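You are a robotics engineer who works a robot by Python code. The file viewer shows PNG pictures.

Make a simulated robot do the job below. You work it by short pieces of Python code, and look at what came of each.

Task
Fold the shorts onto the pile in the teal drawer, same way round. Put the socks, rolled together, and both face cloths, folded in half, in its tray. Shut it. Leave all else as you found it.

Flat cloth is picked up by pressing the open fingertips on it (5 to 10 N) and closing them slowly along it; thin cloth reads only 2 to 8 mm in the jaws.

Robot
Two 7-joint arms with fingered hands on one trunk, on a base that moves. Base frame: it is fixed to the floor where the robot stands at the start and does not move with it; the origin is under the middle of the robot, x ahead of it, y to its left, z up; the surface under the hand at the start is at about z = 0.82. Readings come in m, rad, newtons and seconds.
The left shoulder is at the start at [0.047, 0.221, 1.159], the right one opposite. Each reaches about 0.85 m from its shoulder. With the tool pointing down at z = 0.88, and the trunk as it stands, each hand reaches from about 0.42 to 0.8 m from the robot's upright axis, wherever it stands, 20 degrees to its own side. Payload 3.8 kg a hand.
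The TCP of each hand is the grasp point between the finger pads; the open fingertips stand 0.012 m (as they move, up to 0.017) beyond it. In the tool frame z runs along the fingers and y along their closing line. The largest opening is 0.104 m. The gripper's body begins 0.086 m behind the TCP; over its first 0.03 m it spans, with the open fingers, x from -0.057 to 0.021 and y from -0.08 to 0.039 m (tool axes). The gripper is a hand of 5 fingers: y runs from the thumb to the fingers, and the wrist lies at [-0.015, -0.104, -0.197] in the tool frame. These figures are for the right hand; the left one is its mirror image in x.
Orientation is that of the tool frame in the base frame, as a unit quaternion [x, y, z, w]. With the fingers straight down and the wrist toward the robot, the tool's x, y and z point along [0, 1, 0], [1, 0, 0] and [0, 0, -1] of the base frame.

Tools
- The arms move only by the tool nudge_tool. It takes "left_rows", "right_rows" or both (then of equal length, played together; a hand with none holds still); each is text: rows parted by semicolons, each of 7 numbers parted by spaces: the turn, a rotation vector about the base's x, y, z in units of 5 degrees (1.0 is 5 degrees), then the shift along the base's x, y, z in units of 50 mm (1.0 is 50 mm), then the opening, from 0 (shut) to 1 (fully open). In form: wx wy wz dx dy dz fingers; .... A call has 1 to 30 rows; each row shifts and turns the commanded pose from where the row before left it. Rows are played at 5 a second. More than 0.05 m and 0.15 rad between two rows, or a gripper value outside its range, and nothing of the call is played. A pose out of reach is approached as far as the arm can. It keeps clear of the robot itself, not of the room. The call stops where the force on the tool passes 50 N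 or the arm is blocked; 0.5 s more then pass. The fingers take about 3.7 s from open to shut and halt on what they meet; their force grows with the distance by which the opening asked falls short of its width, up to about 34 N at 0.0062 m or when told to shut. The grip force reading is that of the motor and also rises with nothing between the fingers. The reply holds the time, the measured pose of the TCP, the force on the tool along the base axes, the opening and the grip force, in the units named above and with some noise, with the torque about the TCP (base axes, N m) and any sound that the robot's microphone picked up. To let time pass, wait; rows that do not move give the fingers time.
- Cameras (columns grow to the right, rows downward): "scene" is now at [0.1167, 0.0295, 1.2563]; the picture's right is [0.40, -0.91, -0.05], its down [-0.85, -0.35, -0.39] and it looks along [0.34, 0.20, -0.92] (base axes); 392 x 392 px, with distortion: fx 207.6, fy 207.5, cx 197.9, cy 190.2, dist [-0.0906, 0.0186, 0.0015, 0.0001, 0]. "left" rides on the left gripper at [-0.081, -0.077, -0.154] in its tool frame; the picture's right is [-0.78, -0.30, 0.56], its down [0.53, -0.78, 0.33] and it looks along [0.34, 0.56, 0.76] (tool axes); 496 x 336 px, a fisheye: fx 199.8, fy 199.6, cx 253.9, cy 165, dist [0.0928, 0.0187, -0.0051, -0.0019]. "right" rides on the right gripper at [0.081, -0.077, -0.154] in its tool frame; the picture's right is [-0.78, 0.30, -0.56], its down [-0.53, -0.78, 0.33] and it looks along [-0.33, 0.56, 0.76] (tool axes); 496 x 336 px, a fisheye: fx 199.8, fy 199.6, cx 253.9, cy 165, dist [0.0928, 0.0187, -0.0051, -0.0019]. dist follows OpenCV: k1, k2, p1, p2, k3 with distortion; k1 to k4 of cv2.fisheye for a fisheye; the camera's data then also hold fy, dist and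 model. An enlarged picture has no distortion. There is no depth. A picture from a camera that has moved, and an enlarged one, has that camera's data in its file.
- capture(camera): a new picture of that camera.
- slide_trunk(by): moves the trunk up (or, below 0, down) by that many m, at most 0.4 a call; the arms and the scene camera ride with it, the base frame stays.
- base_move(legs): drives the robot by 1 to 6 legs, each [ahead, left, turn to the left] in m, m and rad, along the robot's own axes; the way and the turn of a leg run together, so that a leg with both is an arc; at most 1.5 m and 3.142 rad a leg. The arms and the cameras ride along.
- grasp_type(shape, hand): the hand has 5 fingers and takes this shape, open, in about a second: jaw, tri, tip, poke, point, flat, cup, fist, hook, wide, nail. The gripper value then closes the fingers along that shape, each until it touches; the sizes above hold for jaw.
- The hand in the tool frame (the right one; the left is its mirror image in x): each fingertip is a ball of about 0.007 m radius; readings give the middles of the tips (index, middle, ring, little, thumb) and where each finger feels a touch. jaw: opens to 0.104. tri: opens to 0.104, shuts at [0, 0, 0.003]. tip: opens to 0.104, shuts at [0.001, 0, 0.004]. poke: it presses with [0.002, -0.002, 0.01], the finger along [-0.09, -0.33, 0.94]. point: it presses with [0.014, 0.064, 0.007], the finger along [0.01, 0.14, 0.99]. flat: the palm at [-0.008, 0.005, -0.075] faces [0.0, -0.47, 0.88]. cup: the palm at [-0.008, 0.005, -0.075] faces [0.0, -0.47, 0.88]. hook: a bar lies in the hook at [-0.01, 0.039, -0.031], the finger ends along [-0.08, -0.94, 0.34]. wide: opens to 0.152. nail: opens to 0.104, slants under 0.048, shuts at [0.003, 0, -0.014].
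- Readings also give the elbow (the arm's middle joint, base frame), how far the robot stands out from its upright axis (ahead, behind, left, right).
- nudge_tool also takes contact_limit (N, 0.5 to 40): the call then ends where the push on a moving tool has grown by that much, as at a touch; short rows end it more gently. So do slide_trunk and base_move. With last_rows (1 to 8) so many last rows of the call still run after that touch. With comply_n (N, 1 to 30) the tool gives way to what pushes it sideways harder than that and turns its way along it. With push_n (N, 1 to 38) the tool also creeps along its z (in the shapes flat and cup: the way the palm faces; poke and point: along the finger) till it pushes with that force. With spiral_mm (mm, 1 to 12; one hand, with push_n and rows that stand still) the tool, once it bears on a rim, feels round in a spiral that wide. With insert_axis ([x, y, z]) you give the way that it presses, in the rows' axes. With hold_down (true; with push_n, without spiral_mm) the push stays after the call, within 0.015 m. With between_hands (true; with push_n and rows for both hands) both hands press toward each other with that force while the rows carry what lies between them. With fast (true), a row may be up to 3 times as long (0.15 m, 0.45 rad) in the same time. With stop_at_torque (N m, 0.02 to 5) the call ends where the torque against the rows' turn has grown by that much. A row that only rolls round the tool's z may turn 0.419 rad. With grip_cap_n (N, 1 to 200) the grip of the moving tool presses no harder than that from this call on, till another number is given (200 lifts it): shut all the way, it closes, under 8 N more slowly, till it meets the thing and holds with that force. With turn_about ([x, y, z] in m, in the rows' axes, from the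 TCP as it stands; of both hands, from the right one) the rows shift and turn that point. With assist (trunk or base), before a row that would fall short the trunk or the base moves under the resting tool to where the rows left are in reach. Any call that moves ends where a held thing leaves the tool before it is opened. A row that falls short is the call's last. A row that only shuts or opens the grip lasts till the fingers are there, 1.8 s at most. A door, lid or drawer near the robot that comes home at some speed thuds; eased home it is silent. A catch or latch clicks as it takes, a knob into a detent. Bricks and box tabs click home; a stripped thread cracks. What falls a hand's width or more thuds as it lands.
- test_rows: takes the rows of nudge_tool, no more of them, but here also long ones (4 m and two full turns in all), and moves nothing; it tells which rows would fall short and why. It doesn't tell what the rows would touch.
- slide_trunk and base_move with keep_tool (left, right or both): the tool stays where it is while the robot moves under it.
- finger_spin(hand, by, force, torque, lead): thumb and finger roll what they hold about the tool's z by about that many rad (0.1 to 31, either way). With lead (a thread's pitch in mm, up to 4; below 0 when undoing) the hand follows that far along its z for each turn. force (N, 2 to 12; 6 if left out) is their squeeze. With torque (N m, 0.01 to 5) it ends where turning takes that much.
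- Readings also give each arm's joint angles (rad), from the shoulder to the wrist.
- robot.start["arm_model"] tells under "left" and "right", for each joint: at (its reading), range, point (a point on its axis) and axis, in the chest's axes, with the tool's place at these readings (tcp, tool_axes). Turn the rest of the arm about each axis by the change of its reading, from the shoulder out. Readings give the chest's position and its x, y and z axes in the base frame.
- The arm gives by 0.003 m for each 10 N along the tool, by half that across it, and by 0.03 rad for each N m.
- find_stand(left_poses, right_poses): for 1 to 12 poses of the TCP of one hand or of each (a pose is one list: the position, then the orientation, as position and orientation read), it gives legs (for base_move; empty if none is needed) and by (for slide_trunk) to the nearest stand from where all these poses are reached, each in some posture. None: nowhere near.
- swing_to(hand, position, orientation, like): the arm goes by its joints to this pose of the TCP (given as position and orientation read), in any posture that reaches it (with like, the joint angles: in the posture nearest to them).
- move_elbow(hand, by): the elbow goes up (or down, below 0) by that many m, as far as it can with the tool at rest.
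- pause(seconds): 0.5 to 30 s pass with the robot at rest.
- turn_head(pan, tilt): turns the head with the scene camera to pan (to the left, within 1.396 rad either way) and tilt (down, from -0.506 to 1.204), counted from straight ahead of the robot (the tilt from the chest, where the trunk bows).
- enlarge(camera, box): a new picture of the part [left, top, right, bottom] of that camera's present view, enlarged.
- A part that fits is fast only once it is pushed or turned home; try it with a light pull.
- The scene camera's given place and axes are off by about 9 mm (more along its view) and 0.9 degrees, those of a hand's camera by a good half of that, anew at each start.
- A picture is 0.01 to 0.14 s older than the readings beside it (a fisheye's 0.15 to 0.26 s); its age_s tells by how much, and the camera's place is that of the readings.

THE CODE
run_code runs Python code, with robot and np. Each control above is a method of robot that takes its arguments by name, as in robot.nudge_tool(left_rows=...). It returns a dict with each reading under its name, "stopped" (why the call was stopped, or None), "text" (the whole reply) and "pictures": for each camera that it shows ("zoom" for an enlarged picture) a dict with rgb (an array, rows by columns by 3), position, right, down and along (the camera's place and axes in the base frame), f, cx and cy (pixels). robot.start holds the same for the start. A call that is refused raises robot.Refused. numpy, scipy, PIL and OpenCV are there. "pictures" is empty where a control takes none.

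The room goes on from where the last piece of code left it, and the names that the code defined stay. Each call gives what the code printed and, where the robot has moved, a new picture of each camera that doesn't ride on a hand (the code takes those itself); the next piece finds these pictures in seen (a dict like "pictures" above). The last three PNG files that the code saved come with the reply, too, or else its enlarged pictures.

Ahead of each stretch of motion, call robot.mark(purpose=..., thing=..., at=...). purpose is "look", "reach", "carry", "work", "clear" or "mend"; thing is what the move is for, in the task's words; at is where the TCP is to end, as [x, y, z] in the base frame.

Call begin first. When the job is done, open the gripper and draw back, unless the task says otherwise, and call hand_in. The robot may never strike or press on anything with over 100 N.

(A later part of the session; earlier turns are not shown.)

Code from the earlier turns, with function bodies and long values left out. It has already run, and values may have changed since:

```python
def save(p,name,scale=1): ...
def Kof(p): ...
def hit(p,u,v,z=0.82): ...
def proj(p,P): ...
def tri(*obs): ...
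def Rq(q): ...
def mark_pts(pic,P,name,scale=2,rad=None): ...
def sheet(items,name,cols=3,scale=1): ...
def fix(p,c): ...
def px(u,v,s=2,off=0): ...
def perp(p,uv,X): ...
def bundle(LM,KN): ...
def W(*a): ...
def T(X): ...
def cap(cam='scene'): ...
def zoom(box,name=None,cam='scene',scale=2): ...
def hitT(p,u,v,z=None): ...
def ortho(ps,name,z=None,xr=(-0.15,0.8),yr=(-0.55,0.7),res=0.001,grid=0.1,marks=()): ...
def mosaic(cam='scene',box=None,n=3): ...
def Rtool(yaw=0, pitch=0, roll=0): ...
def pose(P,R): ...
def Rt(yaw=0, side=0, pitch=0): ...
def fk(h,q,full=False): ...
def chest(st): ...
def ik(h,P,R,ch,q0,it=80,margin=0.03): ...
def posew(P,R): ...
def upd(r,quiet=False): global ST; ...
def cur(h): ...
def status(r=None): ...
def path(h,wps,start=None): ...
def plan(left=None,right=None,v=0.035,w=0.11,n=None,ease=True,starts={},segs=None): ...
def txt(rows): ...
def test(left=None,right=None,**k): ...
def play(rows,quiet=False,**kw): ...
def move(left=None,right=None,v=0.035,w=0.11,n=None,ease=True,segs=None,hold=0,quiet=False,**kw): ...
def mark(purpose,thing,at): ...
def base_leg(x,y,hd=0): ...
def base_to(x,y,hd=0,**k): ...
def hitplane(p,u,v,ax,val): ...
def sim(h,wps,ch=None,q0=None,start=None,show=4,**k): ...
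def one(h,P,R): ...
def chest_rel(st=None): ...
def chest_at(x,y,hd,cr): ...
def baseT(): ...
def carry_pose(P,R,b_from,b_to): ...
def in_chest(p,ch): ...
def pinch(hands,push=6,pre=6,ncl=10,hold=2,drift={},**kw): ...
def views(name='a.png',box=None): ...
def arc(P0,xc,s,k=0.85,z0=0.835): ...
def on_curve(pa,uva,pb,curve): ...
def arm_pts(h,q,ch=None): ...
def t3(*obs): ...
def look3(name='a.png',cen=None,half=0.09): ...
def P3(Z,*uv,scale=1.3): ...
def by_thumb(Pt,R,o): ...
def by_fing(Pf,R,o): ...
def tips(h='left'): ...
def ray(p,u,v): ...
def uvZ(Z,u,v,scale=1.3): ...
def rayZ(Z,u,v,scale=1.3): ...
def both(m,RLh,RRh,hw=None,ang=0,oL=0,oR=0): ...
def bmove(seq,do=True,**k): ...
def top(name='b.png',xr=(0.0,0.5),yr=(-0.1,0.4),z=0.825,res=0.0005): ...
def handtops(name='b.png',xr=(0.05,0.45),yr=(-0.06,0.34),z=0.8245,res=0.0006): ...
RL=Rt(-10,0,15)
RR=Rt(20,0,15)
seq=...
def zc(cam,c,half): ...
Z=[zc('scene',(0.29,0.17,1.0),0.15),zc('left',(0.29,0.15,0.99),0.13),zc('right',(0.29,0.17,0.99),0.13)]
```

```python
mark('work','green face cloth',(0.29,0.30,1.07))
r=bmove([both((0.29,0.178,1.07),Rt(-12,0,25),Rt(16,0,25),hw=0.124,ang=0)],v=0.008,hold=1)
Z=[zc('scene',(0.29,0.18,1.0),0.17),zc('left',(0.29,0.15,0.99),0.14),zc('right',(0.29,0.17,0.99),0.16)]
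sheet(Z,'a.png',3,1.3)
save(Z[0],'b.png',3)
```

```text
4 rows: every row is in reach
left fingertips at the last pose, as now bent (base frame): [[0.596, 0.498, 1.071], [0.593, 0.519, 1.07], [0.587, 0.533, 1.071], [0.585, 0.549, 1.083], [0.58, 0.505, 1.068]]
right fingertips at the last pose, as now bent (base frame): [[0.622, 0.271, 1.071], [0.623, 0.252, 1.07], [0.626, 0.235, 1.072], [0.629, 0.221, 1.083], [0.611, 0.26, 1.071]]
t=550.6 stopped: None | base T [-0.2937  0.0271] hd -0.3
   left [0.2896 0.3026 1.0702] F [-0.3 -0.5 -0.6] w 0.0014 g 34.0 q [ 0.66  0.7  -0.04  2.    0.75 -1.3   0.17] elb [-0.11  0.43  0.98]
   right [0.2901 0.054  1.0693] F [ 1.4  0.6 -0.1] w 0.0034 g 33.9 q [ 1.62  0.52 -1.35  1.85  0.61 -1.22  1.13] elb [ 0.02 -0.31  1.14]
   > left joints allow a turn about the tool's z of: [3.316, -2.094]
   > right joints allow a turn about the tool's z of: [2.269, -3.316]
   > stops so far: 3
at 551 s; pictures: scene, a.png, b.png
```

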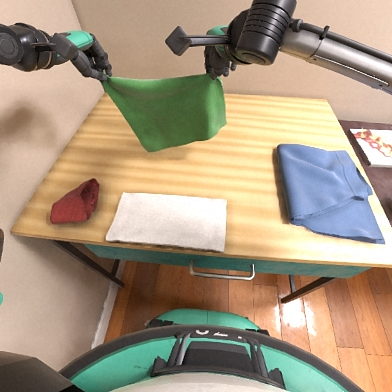

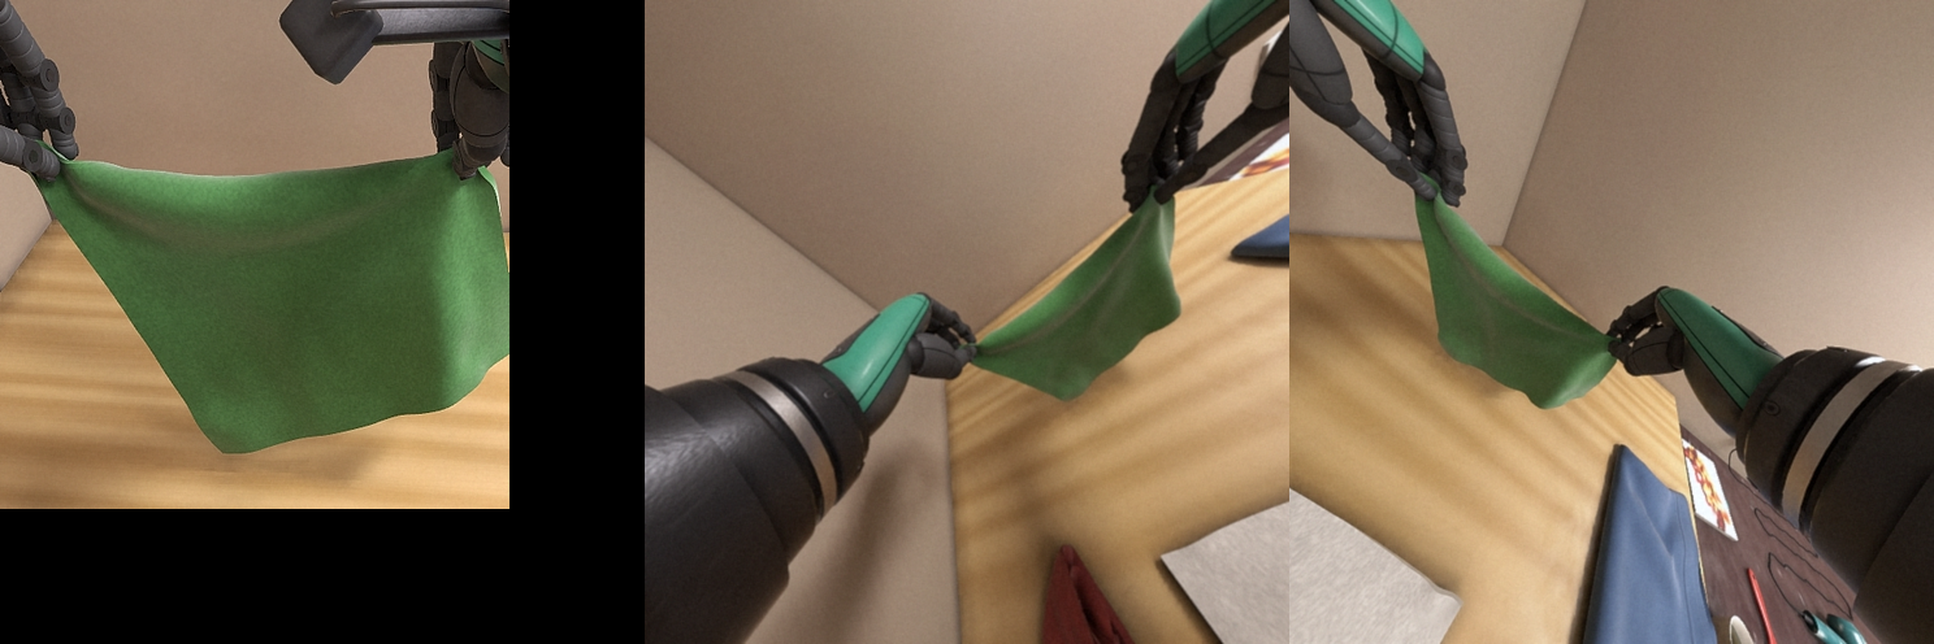

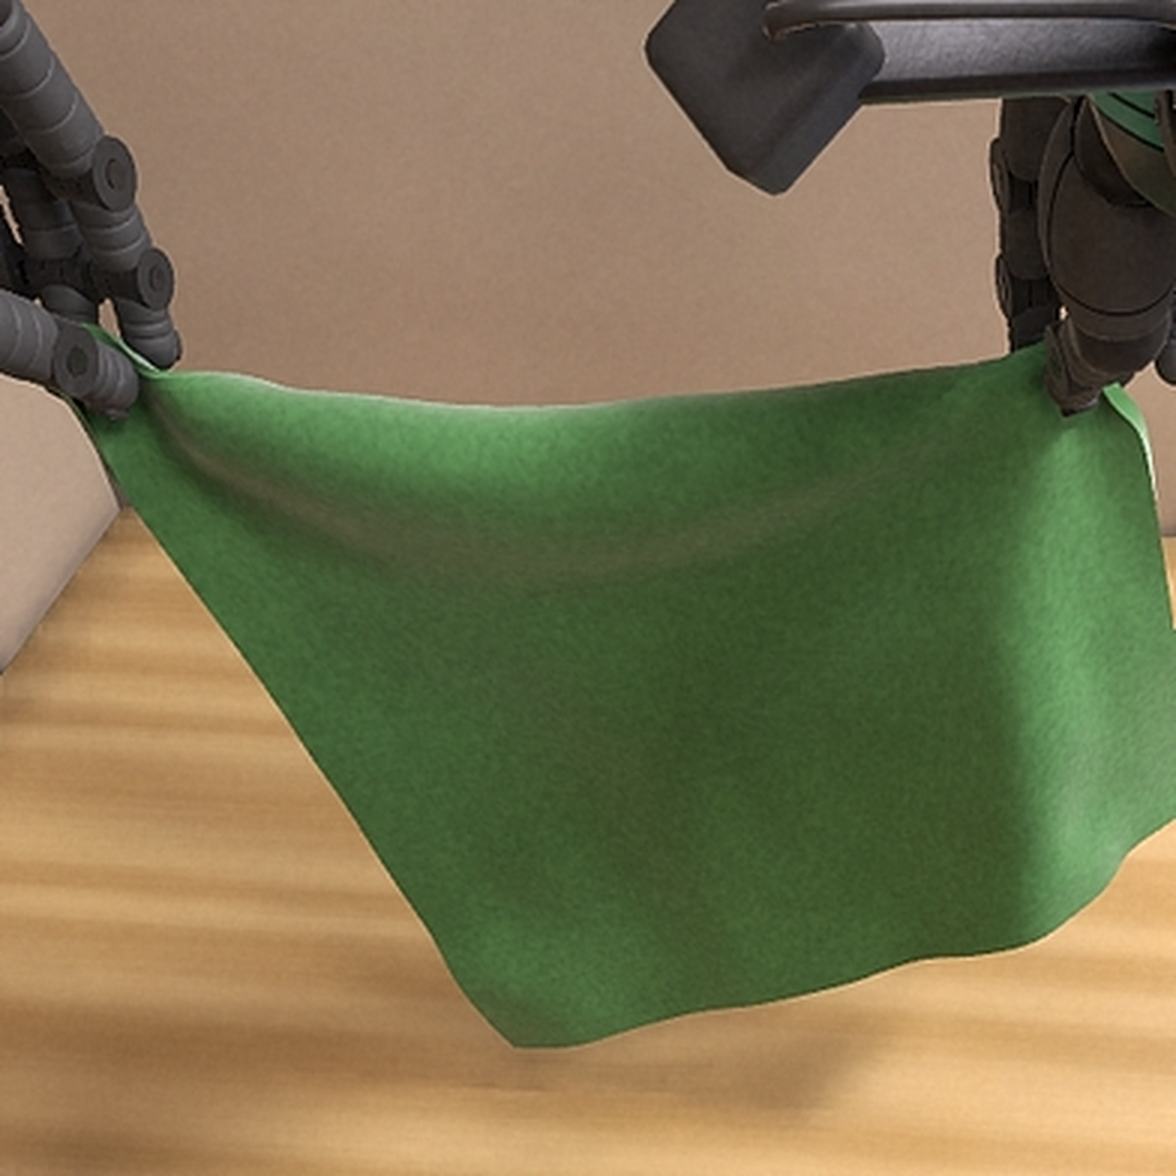

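```python
print(P3(Z,(225,453),(1064,401)))
print(P3(Z,(225,453),(1441,345)))
print(P3(Z,(1064,401),(1441,345)))
print(P3(Z,(1064,401),(1441,345),(225,453)))
p=cap(); 
for uv in [(226,123),(149,152)]:
    o=T(p['position']); 
    d=(hitT(p,*uv,z=0.9)-o); 
    print(uv,[np.round(o+d*(x-o[0])/d[0],3) for x in (0.26,0.29,0.32)])
Z2=[zc('scene',(0.29,0.06,1.0),0.1),zc('left',(0.29,0.08,0.99),0.1),zc('right',(0.29,0.07,0.99),0.1)]
sheet(Z2,'a.png',3,1.3)
```

```text
(array([0.2985, 0.2498, 0.8245]), [0.002, 0.002])
(array([0.275, 0.245, 0.854]), [0.0093, 0.0093])
(array([0.2766, 0.2512, 0.8636]), [0.0029, 0.0029])
(array([0.2839, 0.2504, 0.8447]), [0.004, 0.0096, 0.0103])
(226, 123) [array([0.26 , 0.017, 0.973]), array([0.29 , 0.016, 0.951]), array([0.32 , 0.015, 0.93 ])]
(149, 152) [array([0.26 , 0.229, 0.863]), array([0.29 , 0.243, 0.834]), array([0.32 , 0.256, 0.805])]
at 552 s; pictures: a.png
```

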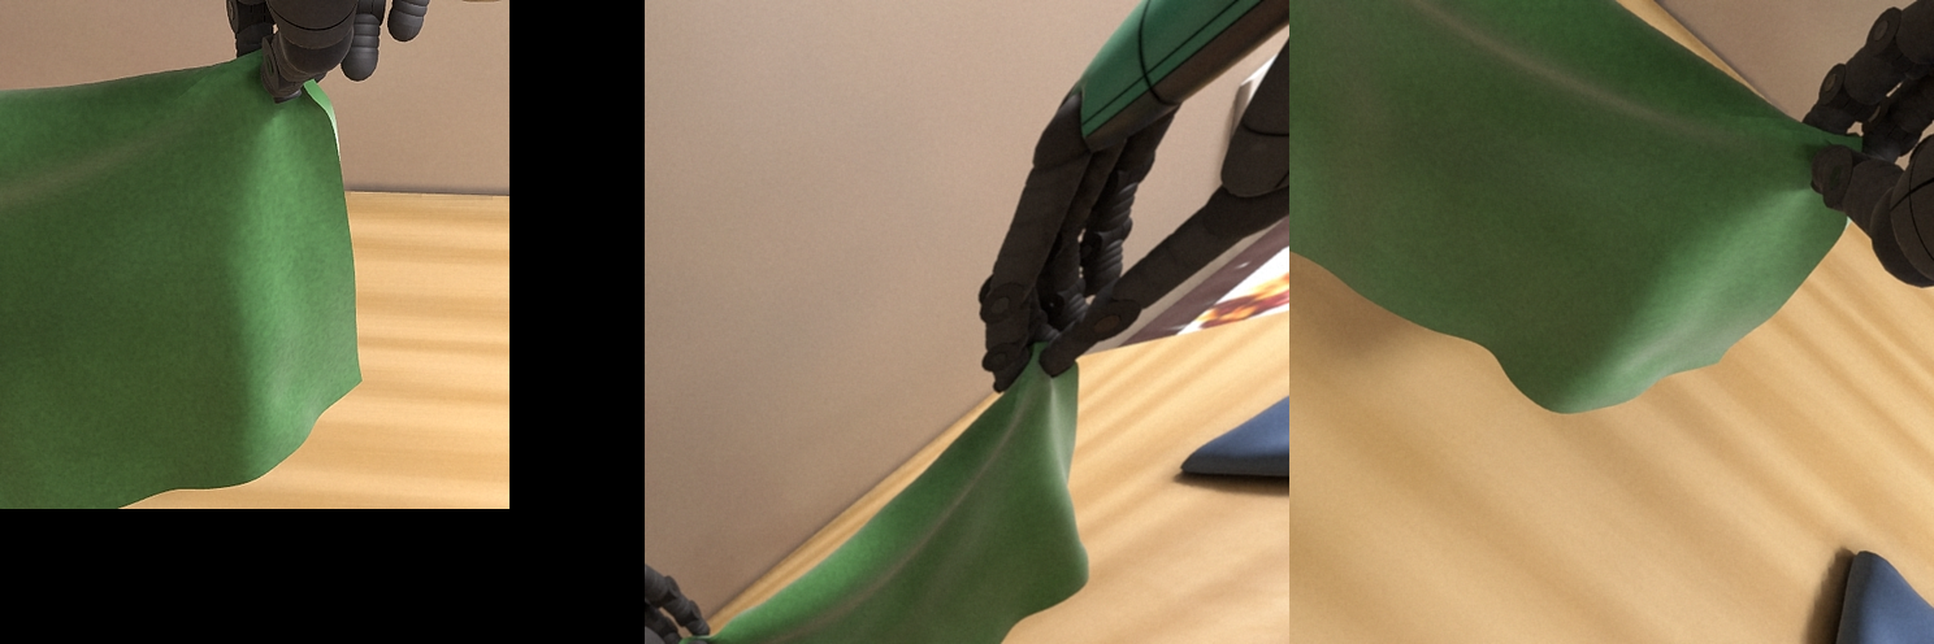

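```python
print(P3(Z2,(361,380),(1720,362)))
yl,yr=0.228,0.008
L=[((0.425,yl,1.085),Rt(-8,0,35),0),((0.42,yl,1.055),Rt(-8,0,35),0),((0.36,yl,1.005),Rt(-6,0,32),0),((0.30,yl,0.955),Rt(-4,0,30),0),((0.235,yl,0.905),Rt(0,0,30),0),((0.175,yl,0.848),Rt(0,0,30),0)]
R_=[((0.425,yr,0.975),Rt(14,0,35),0),((0.42,yr,0.945),Rt(14,0,35),0),((0.36,yr,0.895),Rt(14,0,32),0),((0.31,yr,0.86),Rt(14,0,30),0),((0.295,yr,0.85),Rt(14,0,30),0),((0.287,yr,0.846),Rt(14,0,30),0)]
for a,b in zip(L,R_): print(np.linalg.norm(np.array(a[0])-b[0]))
sim('left',L,show=3,v=0.025); sim('right',R_,show=3,v=0.025)
t=test(left=L,right=R_,v=0.025)
```

```text
(array([0.3192, 0.0137, 0.929 ]), [0.001, 0.001])
0.24596747752497686
0.24596747752497686
0.2459674775249768
0.23984369910422912
0.23457408211479802
0.24687648733729178
0 [0.2896 0.3026 1.0702] e 0.000 [ 0.67  0.7  -0.04  2.    0.75 -1.3   0.17] elb [-0.11  0.44  0.98]
3 [0.3752 0.2571 1.0817] e 0.000 [ 0.91  0.53 -0.26  1.72  0.56 -1.18  0.19] elb [-0.05  0.39  1.  ]
6 [0.4226 0.2295 1.085 ] e 0.000 [ 0.99  0.42 -0.33  1.56  0.43 -1.04  0.22] elb [-0.03  0.36  1.  ]
9 [0.4088 0.228  1.0388] e 0.000 [ 0.85  0.43 -0.33  1.64  0.36 -0.97  0.27] elb [-0.05  0.36  0.98]
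12 [0.3464 0.228  0.9936] e 0.000 [ 0.62  0.49 -0.29  1.9   0.27 -1.04  0.38] elb [-0.1   0.38  0.94]
15 [0.2897 0.228  0.947 ] e 0.000 [ 0.38  0.52 -0.25  2.09  0.16 -1.05  0.47] elb [-0.16  0.39  0.92]
18 [0.2316 0.228  0.9021] e 0.000 [ 0.1   0.51 -0.23  2.24 -0.04 -1.    0.58] elb [-0.23  0.39  0.9 ]
21 [0.1818 0.228  0.8551] e 0.000 [-0.16  0.51 -0.2   2.31 -0.19 -0.85  0.65] elb [-0.3   0.39  0.9 ]
22 [0.175 0.228 0.848] e 0.000 [-0.19  0.5  -0.19  2.32 -0.21 -0.83  0.66] elb [-0.3   0.38  0.9 ]
0 [0.2901 0.054  1.0693] e 0.000 [ 1.62  0.52 -1.35  1.85  0.61 -1.22  1.13] elb [ 0.02 -0.31  1.14]
3 [0.3672 0.0289 1.0491] e 0.000 [ 1.57  0.5  -1.37  1.62  0.54 -0.99  1.06] elb [ 0.02 -0.31  1.13]
6 [0.4169 0.0111 1.0061] e 0.000 [ 1.49  0.47 -1.39  1.44  0.38 -0.79  1.11] elb [ 0.02 -0.3   1.11]
9 [0.4206 0.008  0.947 ] e 0.000 [ 1.35  0.46 -1.4   1.39  0.14 -0.71  1.25] elb [ 0.01 -0.3   1.07]
12 [0.3687 0.008  0.9011] e 0.000 [ 1.25  0.53 -1.41  1.57  0.05 -0.81  1.32] elb [-0.01 -0.32  1.05]
15 [0.3109 0.008  0.8606] e 0.000 [ 1.15  0.6  -1.44  1.74 -0.05 -0.9   1.39] elb [-0.03 -0.34  1.03]
17 [0.287 0.008 0.846] e 0.000 [ 1.1   0.63 -1.46  1.81 -0.11 -0.94  1.42] elb [-0.04 -0.34  1.02]
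23 rows: every row is in reach
left fingertips at the last pose, as now bent (base frame): [[0.492, 0.414, 0.85], [0.485, 0.434, 0.848], [0.476, 0.447, 0.849], [0.47, 0.461, 0.86], [0.476, 0.418, 0.846]]
right fingertips at the last pose, as now bent (base frame): [[0.625, 0.224, 0.849], [0.625, 0.205, 0.847], [0.627, 0.188, 0.849], [0.628, 0.173, 0.86], [0.613, 0.214, 0.847]]
at 552 s; pictures: scene
```

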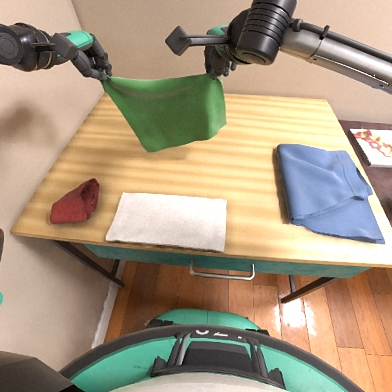

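```python
yl,yr=0.236,0.005
L=[((0.435,yl,1.085),Rt(-8,0,35),0),((0.43,yl,1.055),Rt(-8,0,35),0),((0.37,yl,1.005),Rt(-6,0,32),0),((0.305,yl,0.950),Rt(-4,0,30),0),((0.235,yl,0.895),Rt(0,0,28),0),((0.178,yl,0.846),Rt(0,0,25),0)]
R_=[((0.435,yr,0.995),Rt(14,0,35),0),((0.43,yr,0.965),Rt(14,0,35),0),((0.37,yr,0.915),Rt(14,0,32),0),((0.31,yr,0.868),Rt(14,0,30),0),((0.282,yr,0.85),Rt(14,0,28),0),((0.268,yr,0.845),Rt(14,0,25),0)]
print([round(np.linalg.norm(np.array(a[0])-b[0]),3) for a,b in zip(L,R_)])
mark('work','green face cloth',L[-1][0])
t=test(left=L,right=R_,v=0.025)
if 'every row' in t['text']: r=move(left=L,right=R_,v=0.025)
Z=look3('a.png',np.array([0.29,0.12,0.83]),0.2)
I=top('b.png',xr=(0.05,0.5),yr=(-0.1,0.35))
```

```text
[np.float64(0.248), np.float64(0.248), np.float64(0.248), np.float64(0.245), np.float64(0.24), np.float64(0.248)]
23 rows: every row is in reach
left fingertips at the last pose, as now bent (base frame): [[0.494, 0.422, 0.847], [0.487, 0.442, 0.846], [0.478, 0.455, 0.847], [0.473, 0.469, 0.859], [0.478, 0.426, 0.844]]
right fingertips at the last pose, as now bent (base frame): [[0.606, 0.219, 0.846], [0.607, 0.2, 0.846], [0.609, 0.183, 0.847], [0.611, 0.169, 0.859], [0.595, 0.209, 0.846]]
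t=557.2 stopped: None | base T [-0.2937  0.0271] hd -0.3
   left [0.1779 0.236  0.8459] F [ 0.1  0.1 -0.4] w 0.0014 g 33.7 q [-0.14  0.5  -0.17  2.3  -0.07 -0.93  0.56] elb [-0.29  0.38  0.9 ]
   right [0.2679 0.0047 0.8449] F [ 1.1  1.  -0.1] w 0.0034 g 34.0 q [ 1.13  0.65 -1.47  1.86  0.01 -0.99  1.37] elb [-0.04 -0.35  1.03]
   > left joints allow a turn about the tool's z of: [4.887, -0.873]
   > right joints allow a turn about the tool's z of: [2.094, -1.222]
   > stops so far: 3
at 557 s; pictures: scene, a.png, b.png
```

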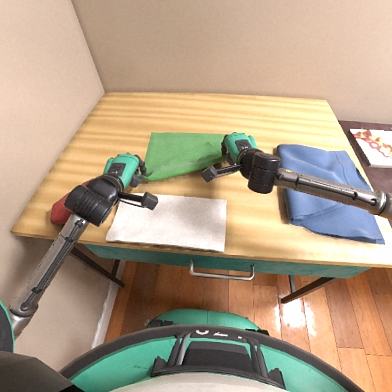

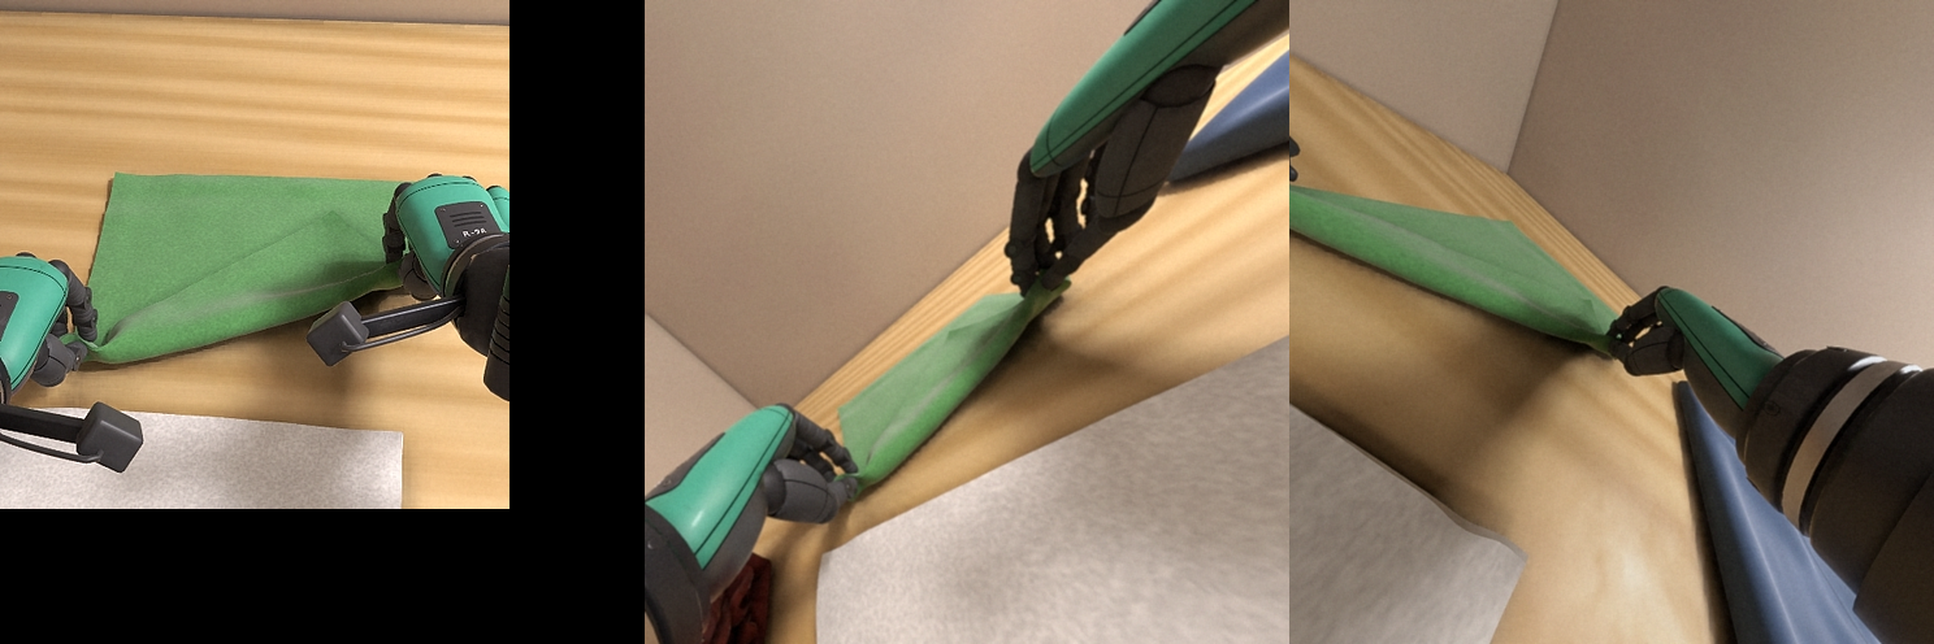

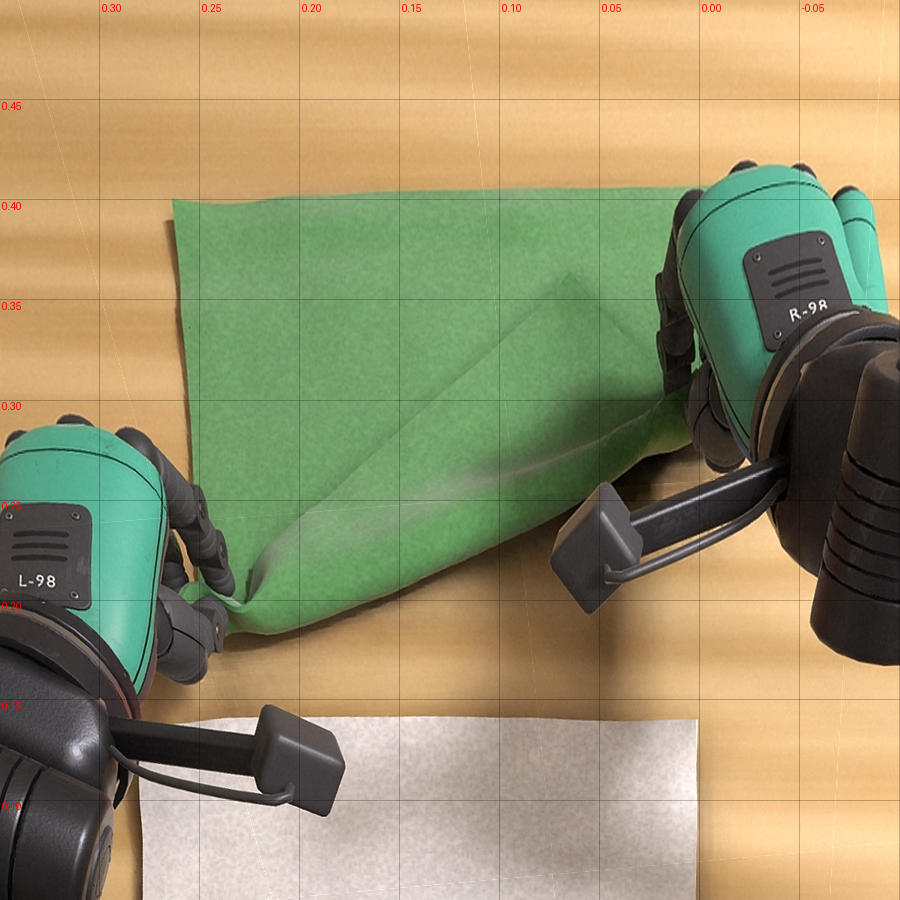

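```python
PL,_=cur('left'); PR,_=cur('right')
L=[(PL+[-0.002,0.002,0.0],Rt(0,0,24),0.3),(PL+[-0.004,0.008,0.04],Rt(0,0,18),0.33),((0.33,0.241,0.885),Rt(-8,0,6),0.3),((0.373,0.241,0.856),Rt(-10,0,3),0.3)]
R_=[(PR+[-0.002,-0.002,0.0],Rt(14,0,24),0.3),(PR+[-0.004,-0.008,0.04],Rt(14,0,18),0.33),((0.35,0.008,0.885),Rt(12,0,6),0.3),((0.378,0.011,0.856),Rt(12,0,3),0.3)]
t=test(left=L,right=R_)
mark('clear','green face cloth',L[1][0])
if 'every row' in t['text']:
    r=move(left=L[:2],right=R_[:2],segs=[5,2.5],quiet=True)
    mark('reach','green face cloth',L[-1][0])
    r=move(left=L[2:],right=R_[2:])
Z=look3('a.png',np.array([0.33,0.125,0.83]),0.2)
handtops('b.png',xr=(0.1,0.47),yr=(-0.07,0.33))
```

```text
13 rows: every row is in reach
left fingertips at the last pose, as now bent (base frame): [[0.685, 0.447, 0.852], [0.682, 0.467, 0.852], [0.676, 0.482, 0.856], [0.679, 0.497, 0.868], [0.671, 0.453, 0.855]]
right fingertips at the last pose, as now bent (base frame): [[0.715, 0.238, 0.852], [0.715, 0.219, 0.853], [0.717, 0.201, 0.856], [0.723, 0.189, 0.868], [0.704, 0.228, 0.857]]
t=561.5 stopped: None | base T [-0.2937  0.0271] hd -0.3
   left [0.3732 0.2411 0.8553] F [-0.6  0.2  0. ] w 0.0316 g 0.1 q [ 0.84  0.36 -0.37  1.32  0.48 -1.2   0.09] elb [-0.05  0.34  0.97]
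   right [0.3786 0.0117 0.8564] F [ 1.3  0.7 -0.1] w 0.0333 g 0.1 q [ 1.38  0.28 -1.38  1.12  0.79 -0.97  0.76] elb [ 0.02 -0.25  1.07]
   > left joints allow a turn about the tool's z of: [1.047, -1.745]
   > right joints allow a turn about the tool's z of: [1.047, -1.047]
   > stops so far: 3
at 561 s; pictures: scene, a.png, b.png
```

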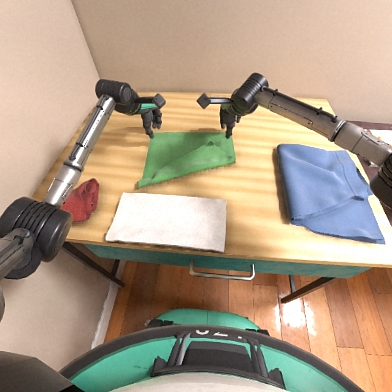

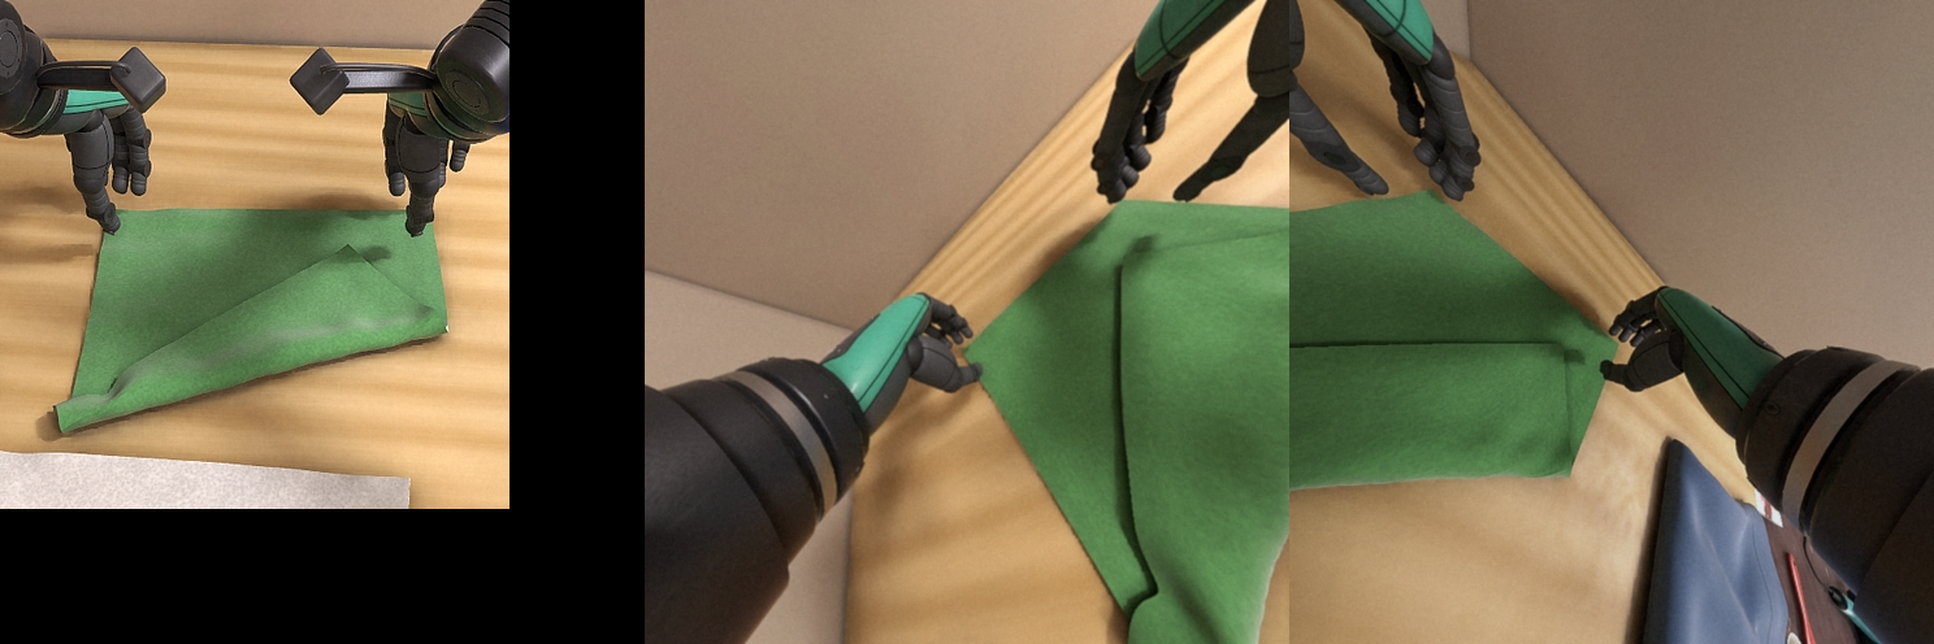

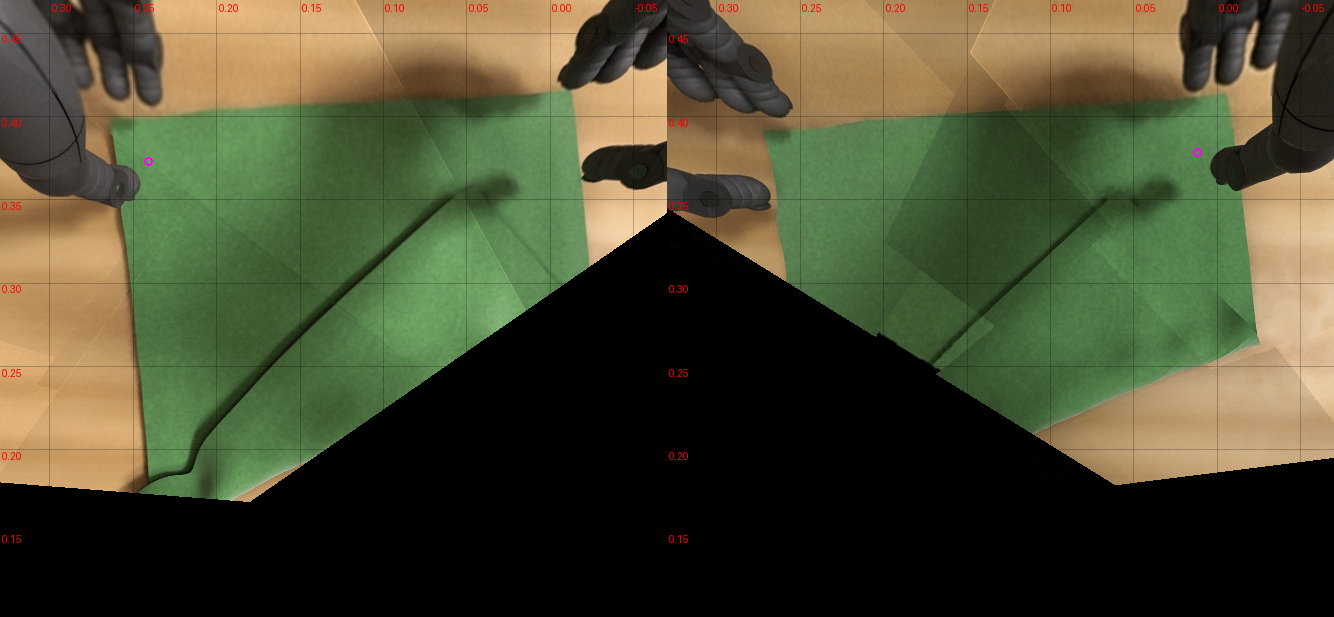

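```python
mark('reach','green face cloth',(0.372,0.236,0.831))
r=move(left=[((0.372,0.236,0.843),Rt(-8,0,2),0.3)],right=[((0.384,0.016,0.843),Rt(12,0,2),0.3)],n=2,quiet=True)
r=pinch(['left','right'],push=6,pre=5,ncl=8,hold=2)
Z=look3('a.png',np.array([0.37,0.125,0.83]),0.17)
```

```text
t=568.1 stopped: None | base T [-0.2937  0.0271] hd -0.3
   left [0.3716 0.2359 0.8339] F [-0.4  0.2  6.8] w 0.0048 g 34.1 q [ 0.82  0.34 -0.38  1.29  0.44 -1.17  0.13] elb [-0.05  0.34  0.96]
   right [0.3842 0.0163 0.8297] F [0.7 1.2 6. ] w 0.0059 g 34.1 q [ 1.35  0.2  -1.38  0.98  0.8  -0.92  0.71] elb [ 0.02 -0.22  1.06]
   > left joints allow a turn about the tool's z of: [1.047, -1.571]
   > right joints allow a turn about the tool's z of: [0.873, -0.873]
   > stops so far: 3
at 568 s; pictures: scene, a.png
```

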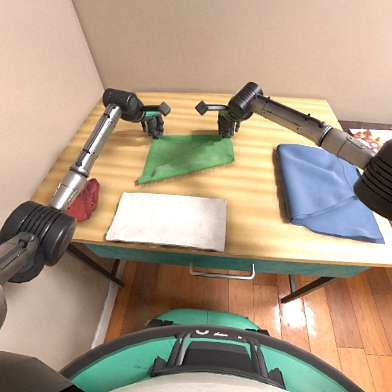

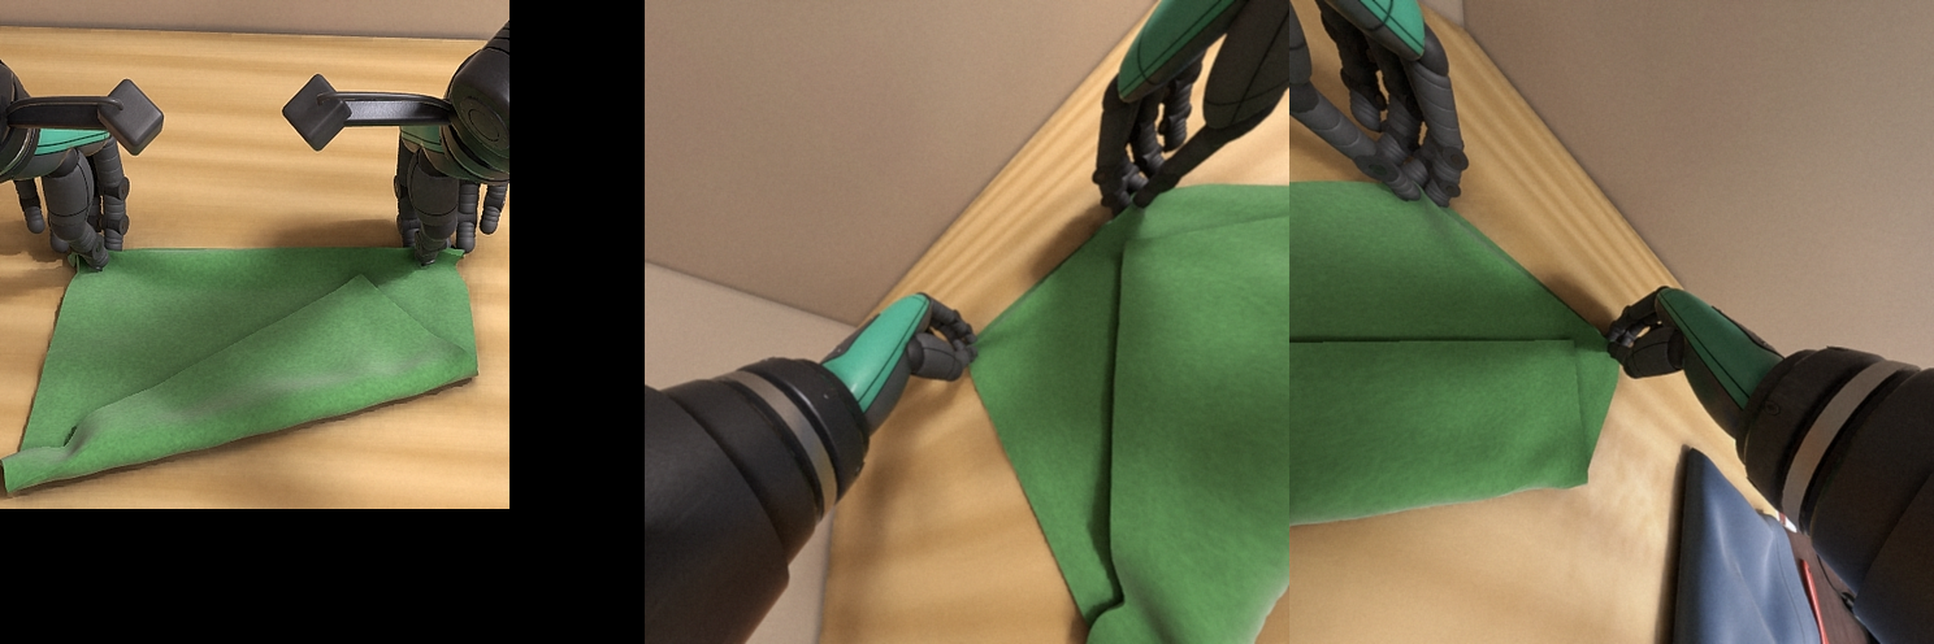

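```python
HW=0.111
seq=[both((0.372,0.126,0.875),Rt(-8,0,2),Rt(12,0,2),ang=3),
     both((0.315,0.128,0.975),Rt(-10,0,8),Rt(12,0,8),ang=1),
     both((0.305,0.135,1.105),Rt(-10,0,15),Rt(12,0,15),ang=0)]
mark('work','green face cloth',seq[-1][0][0])
q,e=sim('left',[s[0] for s in seq],show=4)
r=bmove(seq,v=0.03,hold=2)
Z=[zc('scene',(0.305,0.135,0.99),0.18),zc('left',(0.305,0.12,0.97),0.17),zc('right',(0.305,0.14,0.97),0.17)]
sheet(Z,'a.png',3,1.3)
```

```text
0 [0.3716 0.2359 0.8339] e 0.000 [ 0.82  0.34 -0.38  1.29  0.43 -1.16  0.13] elb [-0.05  0.34  0.96]
4 [0.3284 0.2381 0.9394] e 0.000 [ 0.79  0.44 -0.31  1.66  0.5  -1.42  0.19] elb [-0.06  0.36  0.97]
8 [0.3058 0.2433 1.0641] e 0.000 [ 0.93  0.47 -0.23  1.83  0.57 -1.6   0.21] elb [-0.04  0.38  1.  ]
10 [0.305 0.246 1.105] e 0.000 [ 1.01  0.47 -0.22  1.83  0.59 -1.64  0.21] elb [-0.03  0.38  1.01]
12 rows: every row is in reach
left fingertips at the last pose, as now bent (base frame): [[0.617, 0.443, 1.1], [0.615, 0.462, 1.1], [0.612, 0.479, 1.102], [0.612, 0.494, 1.114], [0.602, 0.449, 1.099]]
right fingertips at the last pose, as now bent (base frame): [[0.638, 0.242, 1.1], [0.642, 0.223, 1.102], [0.645, 0.206, 1.102], [0.648, 0.192, 1.115], [0.629, 0.231, 1.102]]
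t=571.1 stopped: None | base T [-0.2937  0.0271] hd -0.3
   left [0.3057 0.2462 1.101 ] F [-0.4 -0.6  0. ] w 0.0017 g 34.5 q [ 1.    0.47 -0.22  1.83  0.59 -1.65  0.21] elb [-0.03  0.38  1.01]
   right [0.3049 0.0233 1.1008] F [ 1.2  1.  -0.1] w 0.0025 g 33.9 q [ 1.64  0.46 -1.2   1.68  0.82 -1.38  0.93] elb [ 0.02 -0.3   1.15]
   > left joints allow a turn about the tool's z of: [2.094, -0.873]
   > right joints allow a turn about the tool's z of: [1.92, -2.094]
   > stops so far: 3
at 571 s; pictures: scene, a.png
```

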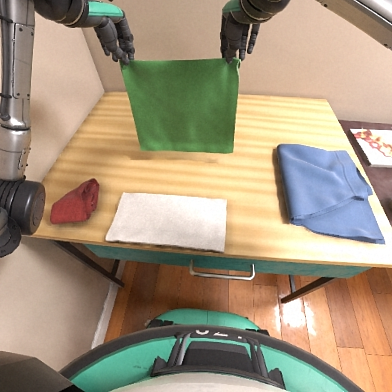

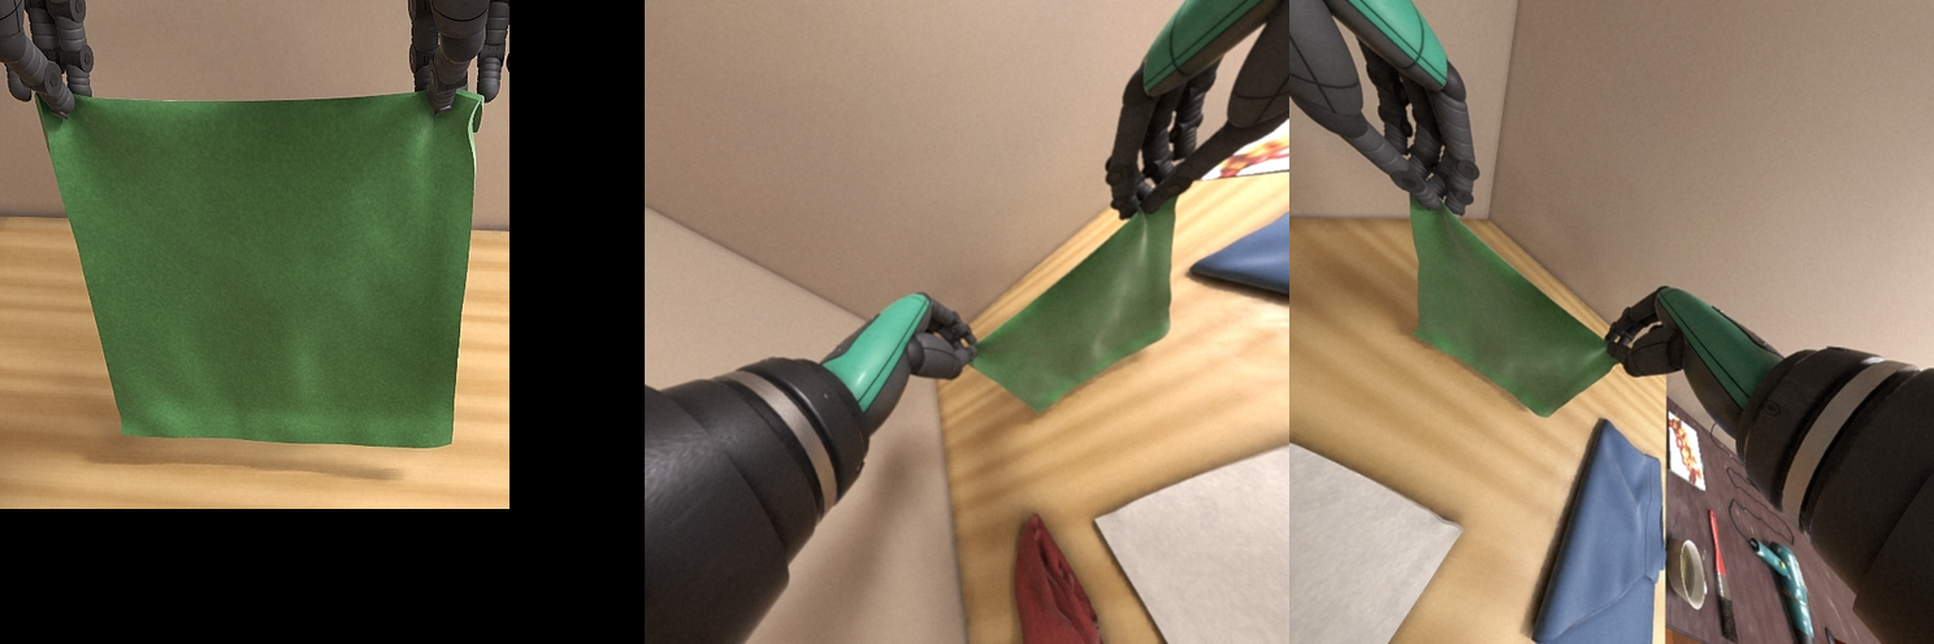

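```python
print(P3(Z,(122,435),(1039,413),(1414,337)))
print(P3(Z,(452,444),(1169,332),(1552,414)))
print(P3(Z,(122,435),(1039,413)),P3(Z,(452,444),(1552,414)))
Z2=[zc('scene',(0.305,0.01,1.09),0.04),zc('scene',(0.305,0.255,1.09),0.04),zc('left',(0.305,0.02,1.09),0.04)]
sheet(Z2,'a.png',3,1.3)
```

```text
(array([0.2668, 0.2575, 0.8621]), [0.0005, 0.0046, 0.0045])
(array([ 0.2803, -0.0118,  0.8573]), [0.0015, 0.0058, 0.0045])
(array([0.2727, 0.2595, 0.8564]), [0.0005, 0.0005]) (array([ 0.2857, -0.0138,  0.854 ]), [0.0005, 0.0005])
at 573 s; pictures: a.png
```

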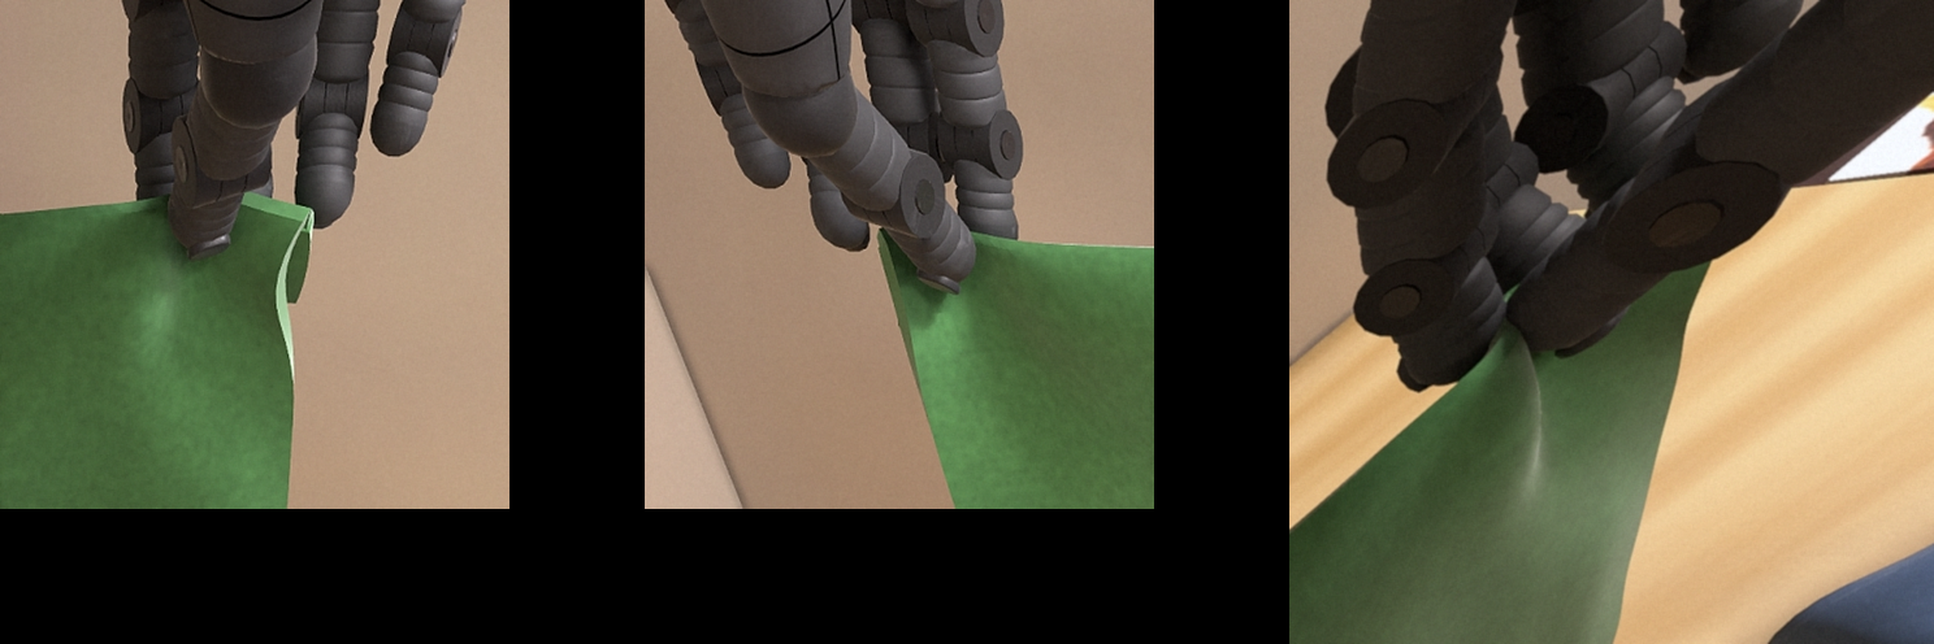

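```python
ym=0.138
RLp=lambda p:Rt(-10,0,p); RRp=lambda p:Rt(12,0,p)
seq=[both((0.345,ym,1.085),RLp(17),RRp(17)),
     both((0.335,ym,1.064),RLp(18),RRp(18)),
     both((0.285,ym,1.052),RLp(20),RRp(20)),
     both((0.232,ym,1.028),Rt(-8,0,20),RRp(20)),
     both((0.150,ym,0.940),Rt(-5,0,18),RRp(18)),
     both((0.185,ym,0.915),Rt(-5,0,12),RRp(12)),
     both((0.235,ym,0.880),Rt(-7,0,6),RRp(6))]
q,e=sim('left',[s[0] for s in seq],show=2,v=0.025); q,e=sim('right',[s[1] for s in seq],show=4,v=0.025)
bmove(seq,do=False,v=0.025)
```

```text
0 [0.3057 0.2462 1.101 ] e 0.000 [ 1.    0.47 -0.22  1.83  0.58 -1.65  0.21] elb [-0.03  0.37  1.01]
2 [0.344  0.2489 1.0886] e 0.000 [ 1.02  0.45 -0.24  1.7   0.56 -1.51  0.16] elb [-0.03  0.37  1.01]
4 [0.3204 0.249  1.0588] e 0.000 [ 0.85  0.48 -0.2   1.86  0.55 -1.46  0.2 ] elb [-0.06  0.38  0.98]
6 [0.2713 0.249  1.0473] e 0.000 [ 0.68  0.53 -0.13  2.08  0.54 -1.49  0.26] elb [-0.09  0.39  0.96]
8 [0.2287 0.249  1.0258] e 0.000 [ 0.51  0.56 -0.07  2.26  0.51 -1.5   0.32] elb [-0.13  0.4   0.94]
10 [0.186  0.249  0.9924] e 0.000 [ 0.29  0.58 -0.01  2.41  0.47 -1.47  0.36] elb [-0.18  0.41  0.92]
12 [0.154  0.249  0.9542] e 0.006 [ 0.09  0.59  0.02  2.48  0.4  -1.38  0.38] elb [-0.23  0.41  0.91]
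13 [0.1505 0.249  0.9378] e 0.004 [ 0.03  0.59  0.01  2.48  0.37 -1.35  0.39] elb [-0.24  0.41  0.91]
14 [0.1694 0.249  0.9238] e 0.000 [ 0.12  0.59 -0.05  2.4   0.38 -1.38  0.39] elb [-0.22  0.41  0.91]
16 [0.2114 0.249  0.8964] e 0.000 [ 0.29  0.57 -0.15  2.17  0.42 -1.39  0.34] elb [-0.18  0.4   0.92]
18 [0.235 0.249 0.88 ] e 0.000 [ 0.38  0.55 -0.2   2.04  0.44 -1.38  0.3 ] elb [-0.16  0.4   0.92]
0 [0.3049 0.0233 1.1008] e 0.000 [ 1.64  0.46 -1.2   1.68  0.82 -1.38  0.93] elb [ 0.02 -0.3   1.15]
4 [0.321  0.027  1.0589] e 0.000 [ 1.56  0.48 -1.26  1.7   0.68 -1.26  1.  ] elb [ 0.02 -0.3   1.13]
8 [0.229 0.027 1.026] e 0.000 [ 1.48  0.61 -1.3   2.08  0.55 -1.41  1.21] elb [ 0.   -0.34  1.11]
12 [0.1541 0.027  0.9544] e 0.000 [ 1.35  0.65 -1.43  2.3   0.36 -1.5   1.37] elb [-0.02 -0.35  1.08]
16 [0.2114 0.027  0.8964] e 0.000 [ 1.33  0.59 -1.44  1.99  0.51 -1.32  1.24] elb [-0.01 -0.33  1.07]
18 [0.235 0.027 0.88 ] e 0.000 [ 1.33  0.55 -1.44  1.86  0.57 -1.26  1.18] elb [-0.   -0.32  1.07]
18 rows: every row is in reach
left fingertips at the last pose, as now bent (base frame): [[0.547, 0.439, 0.876], [0.542, 0.458, 0.877], [0.538, 0.474, 0.88], [0.539, 0.489, 0.892], [0.532, 0.444, 0.878]]
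right fingertips at the last pose, as now bent (base frame): [[0.569, 0.236, 0.878], [0.572, 0.219, 0.878], [0.573, 0.201, 0.881], [0.578, 0.188, 0.893], [0.56, 0.227, 0.88]]
at 575 s; pictures: scene
```

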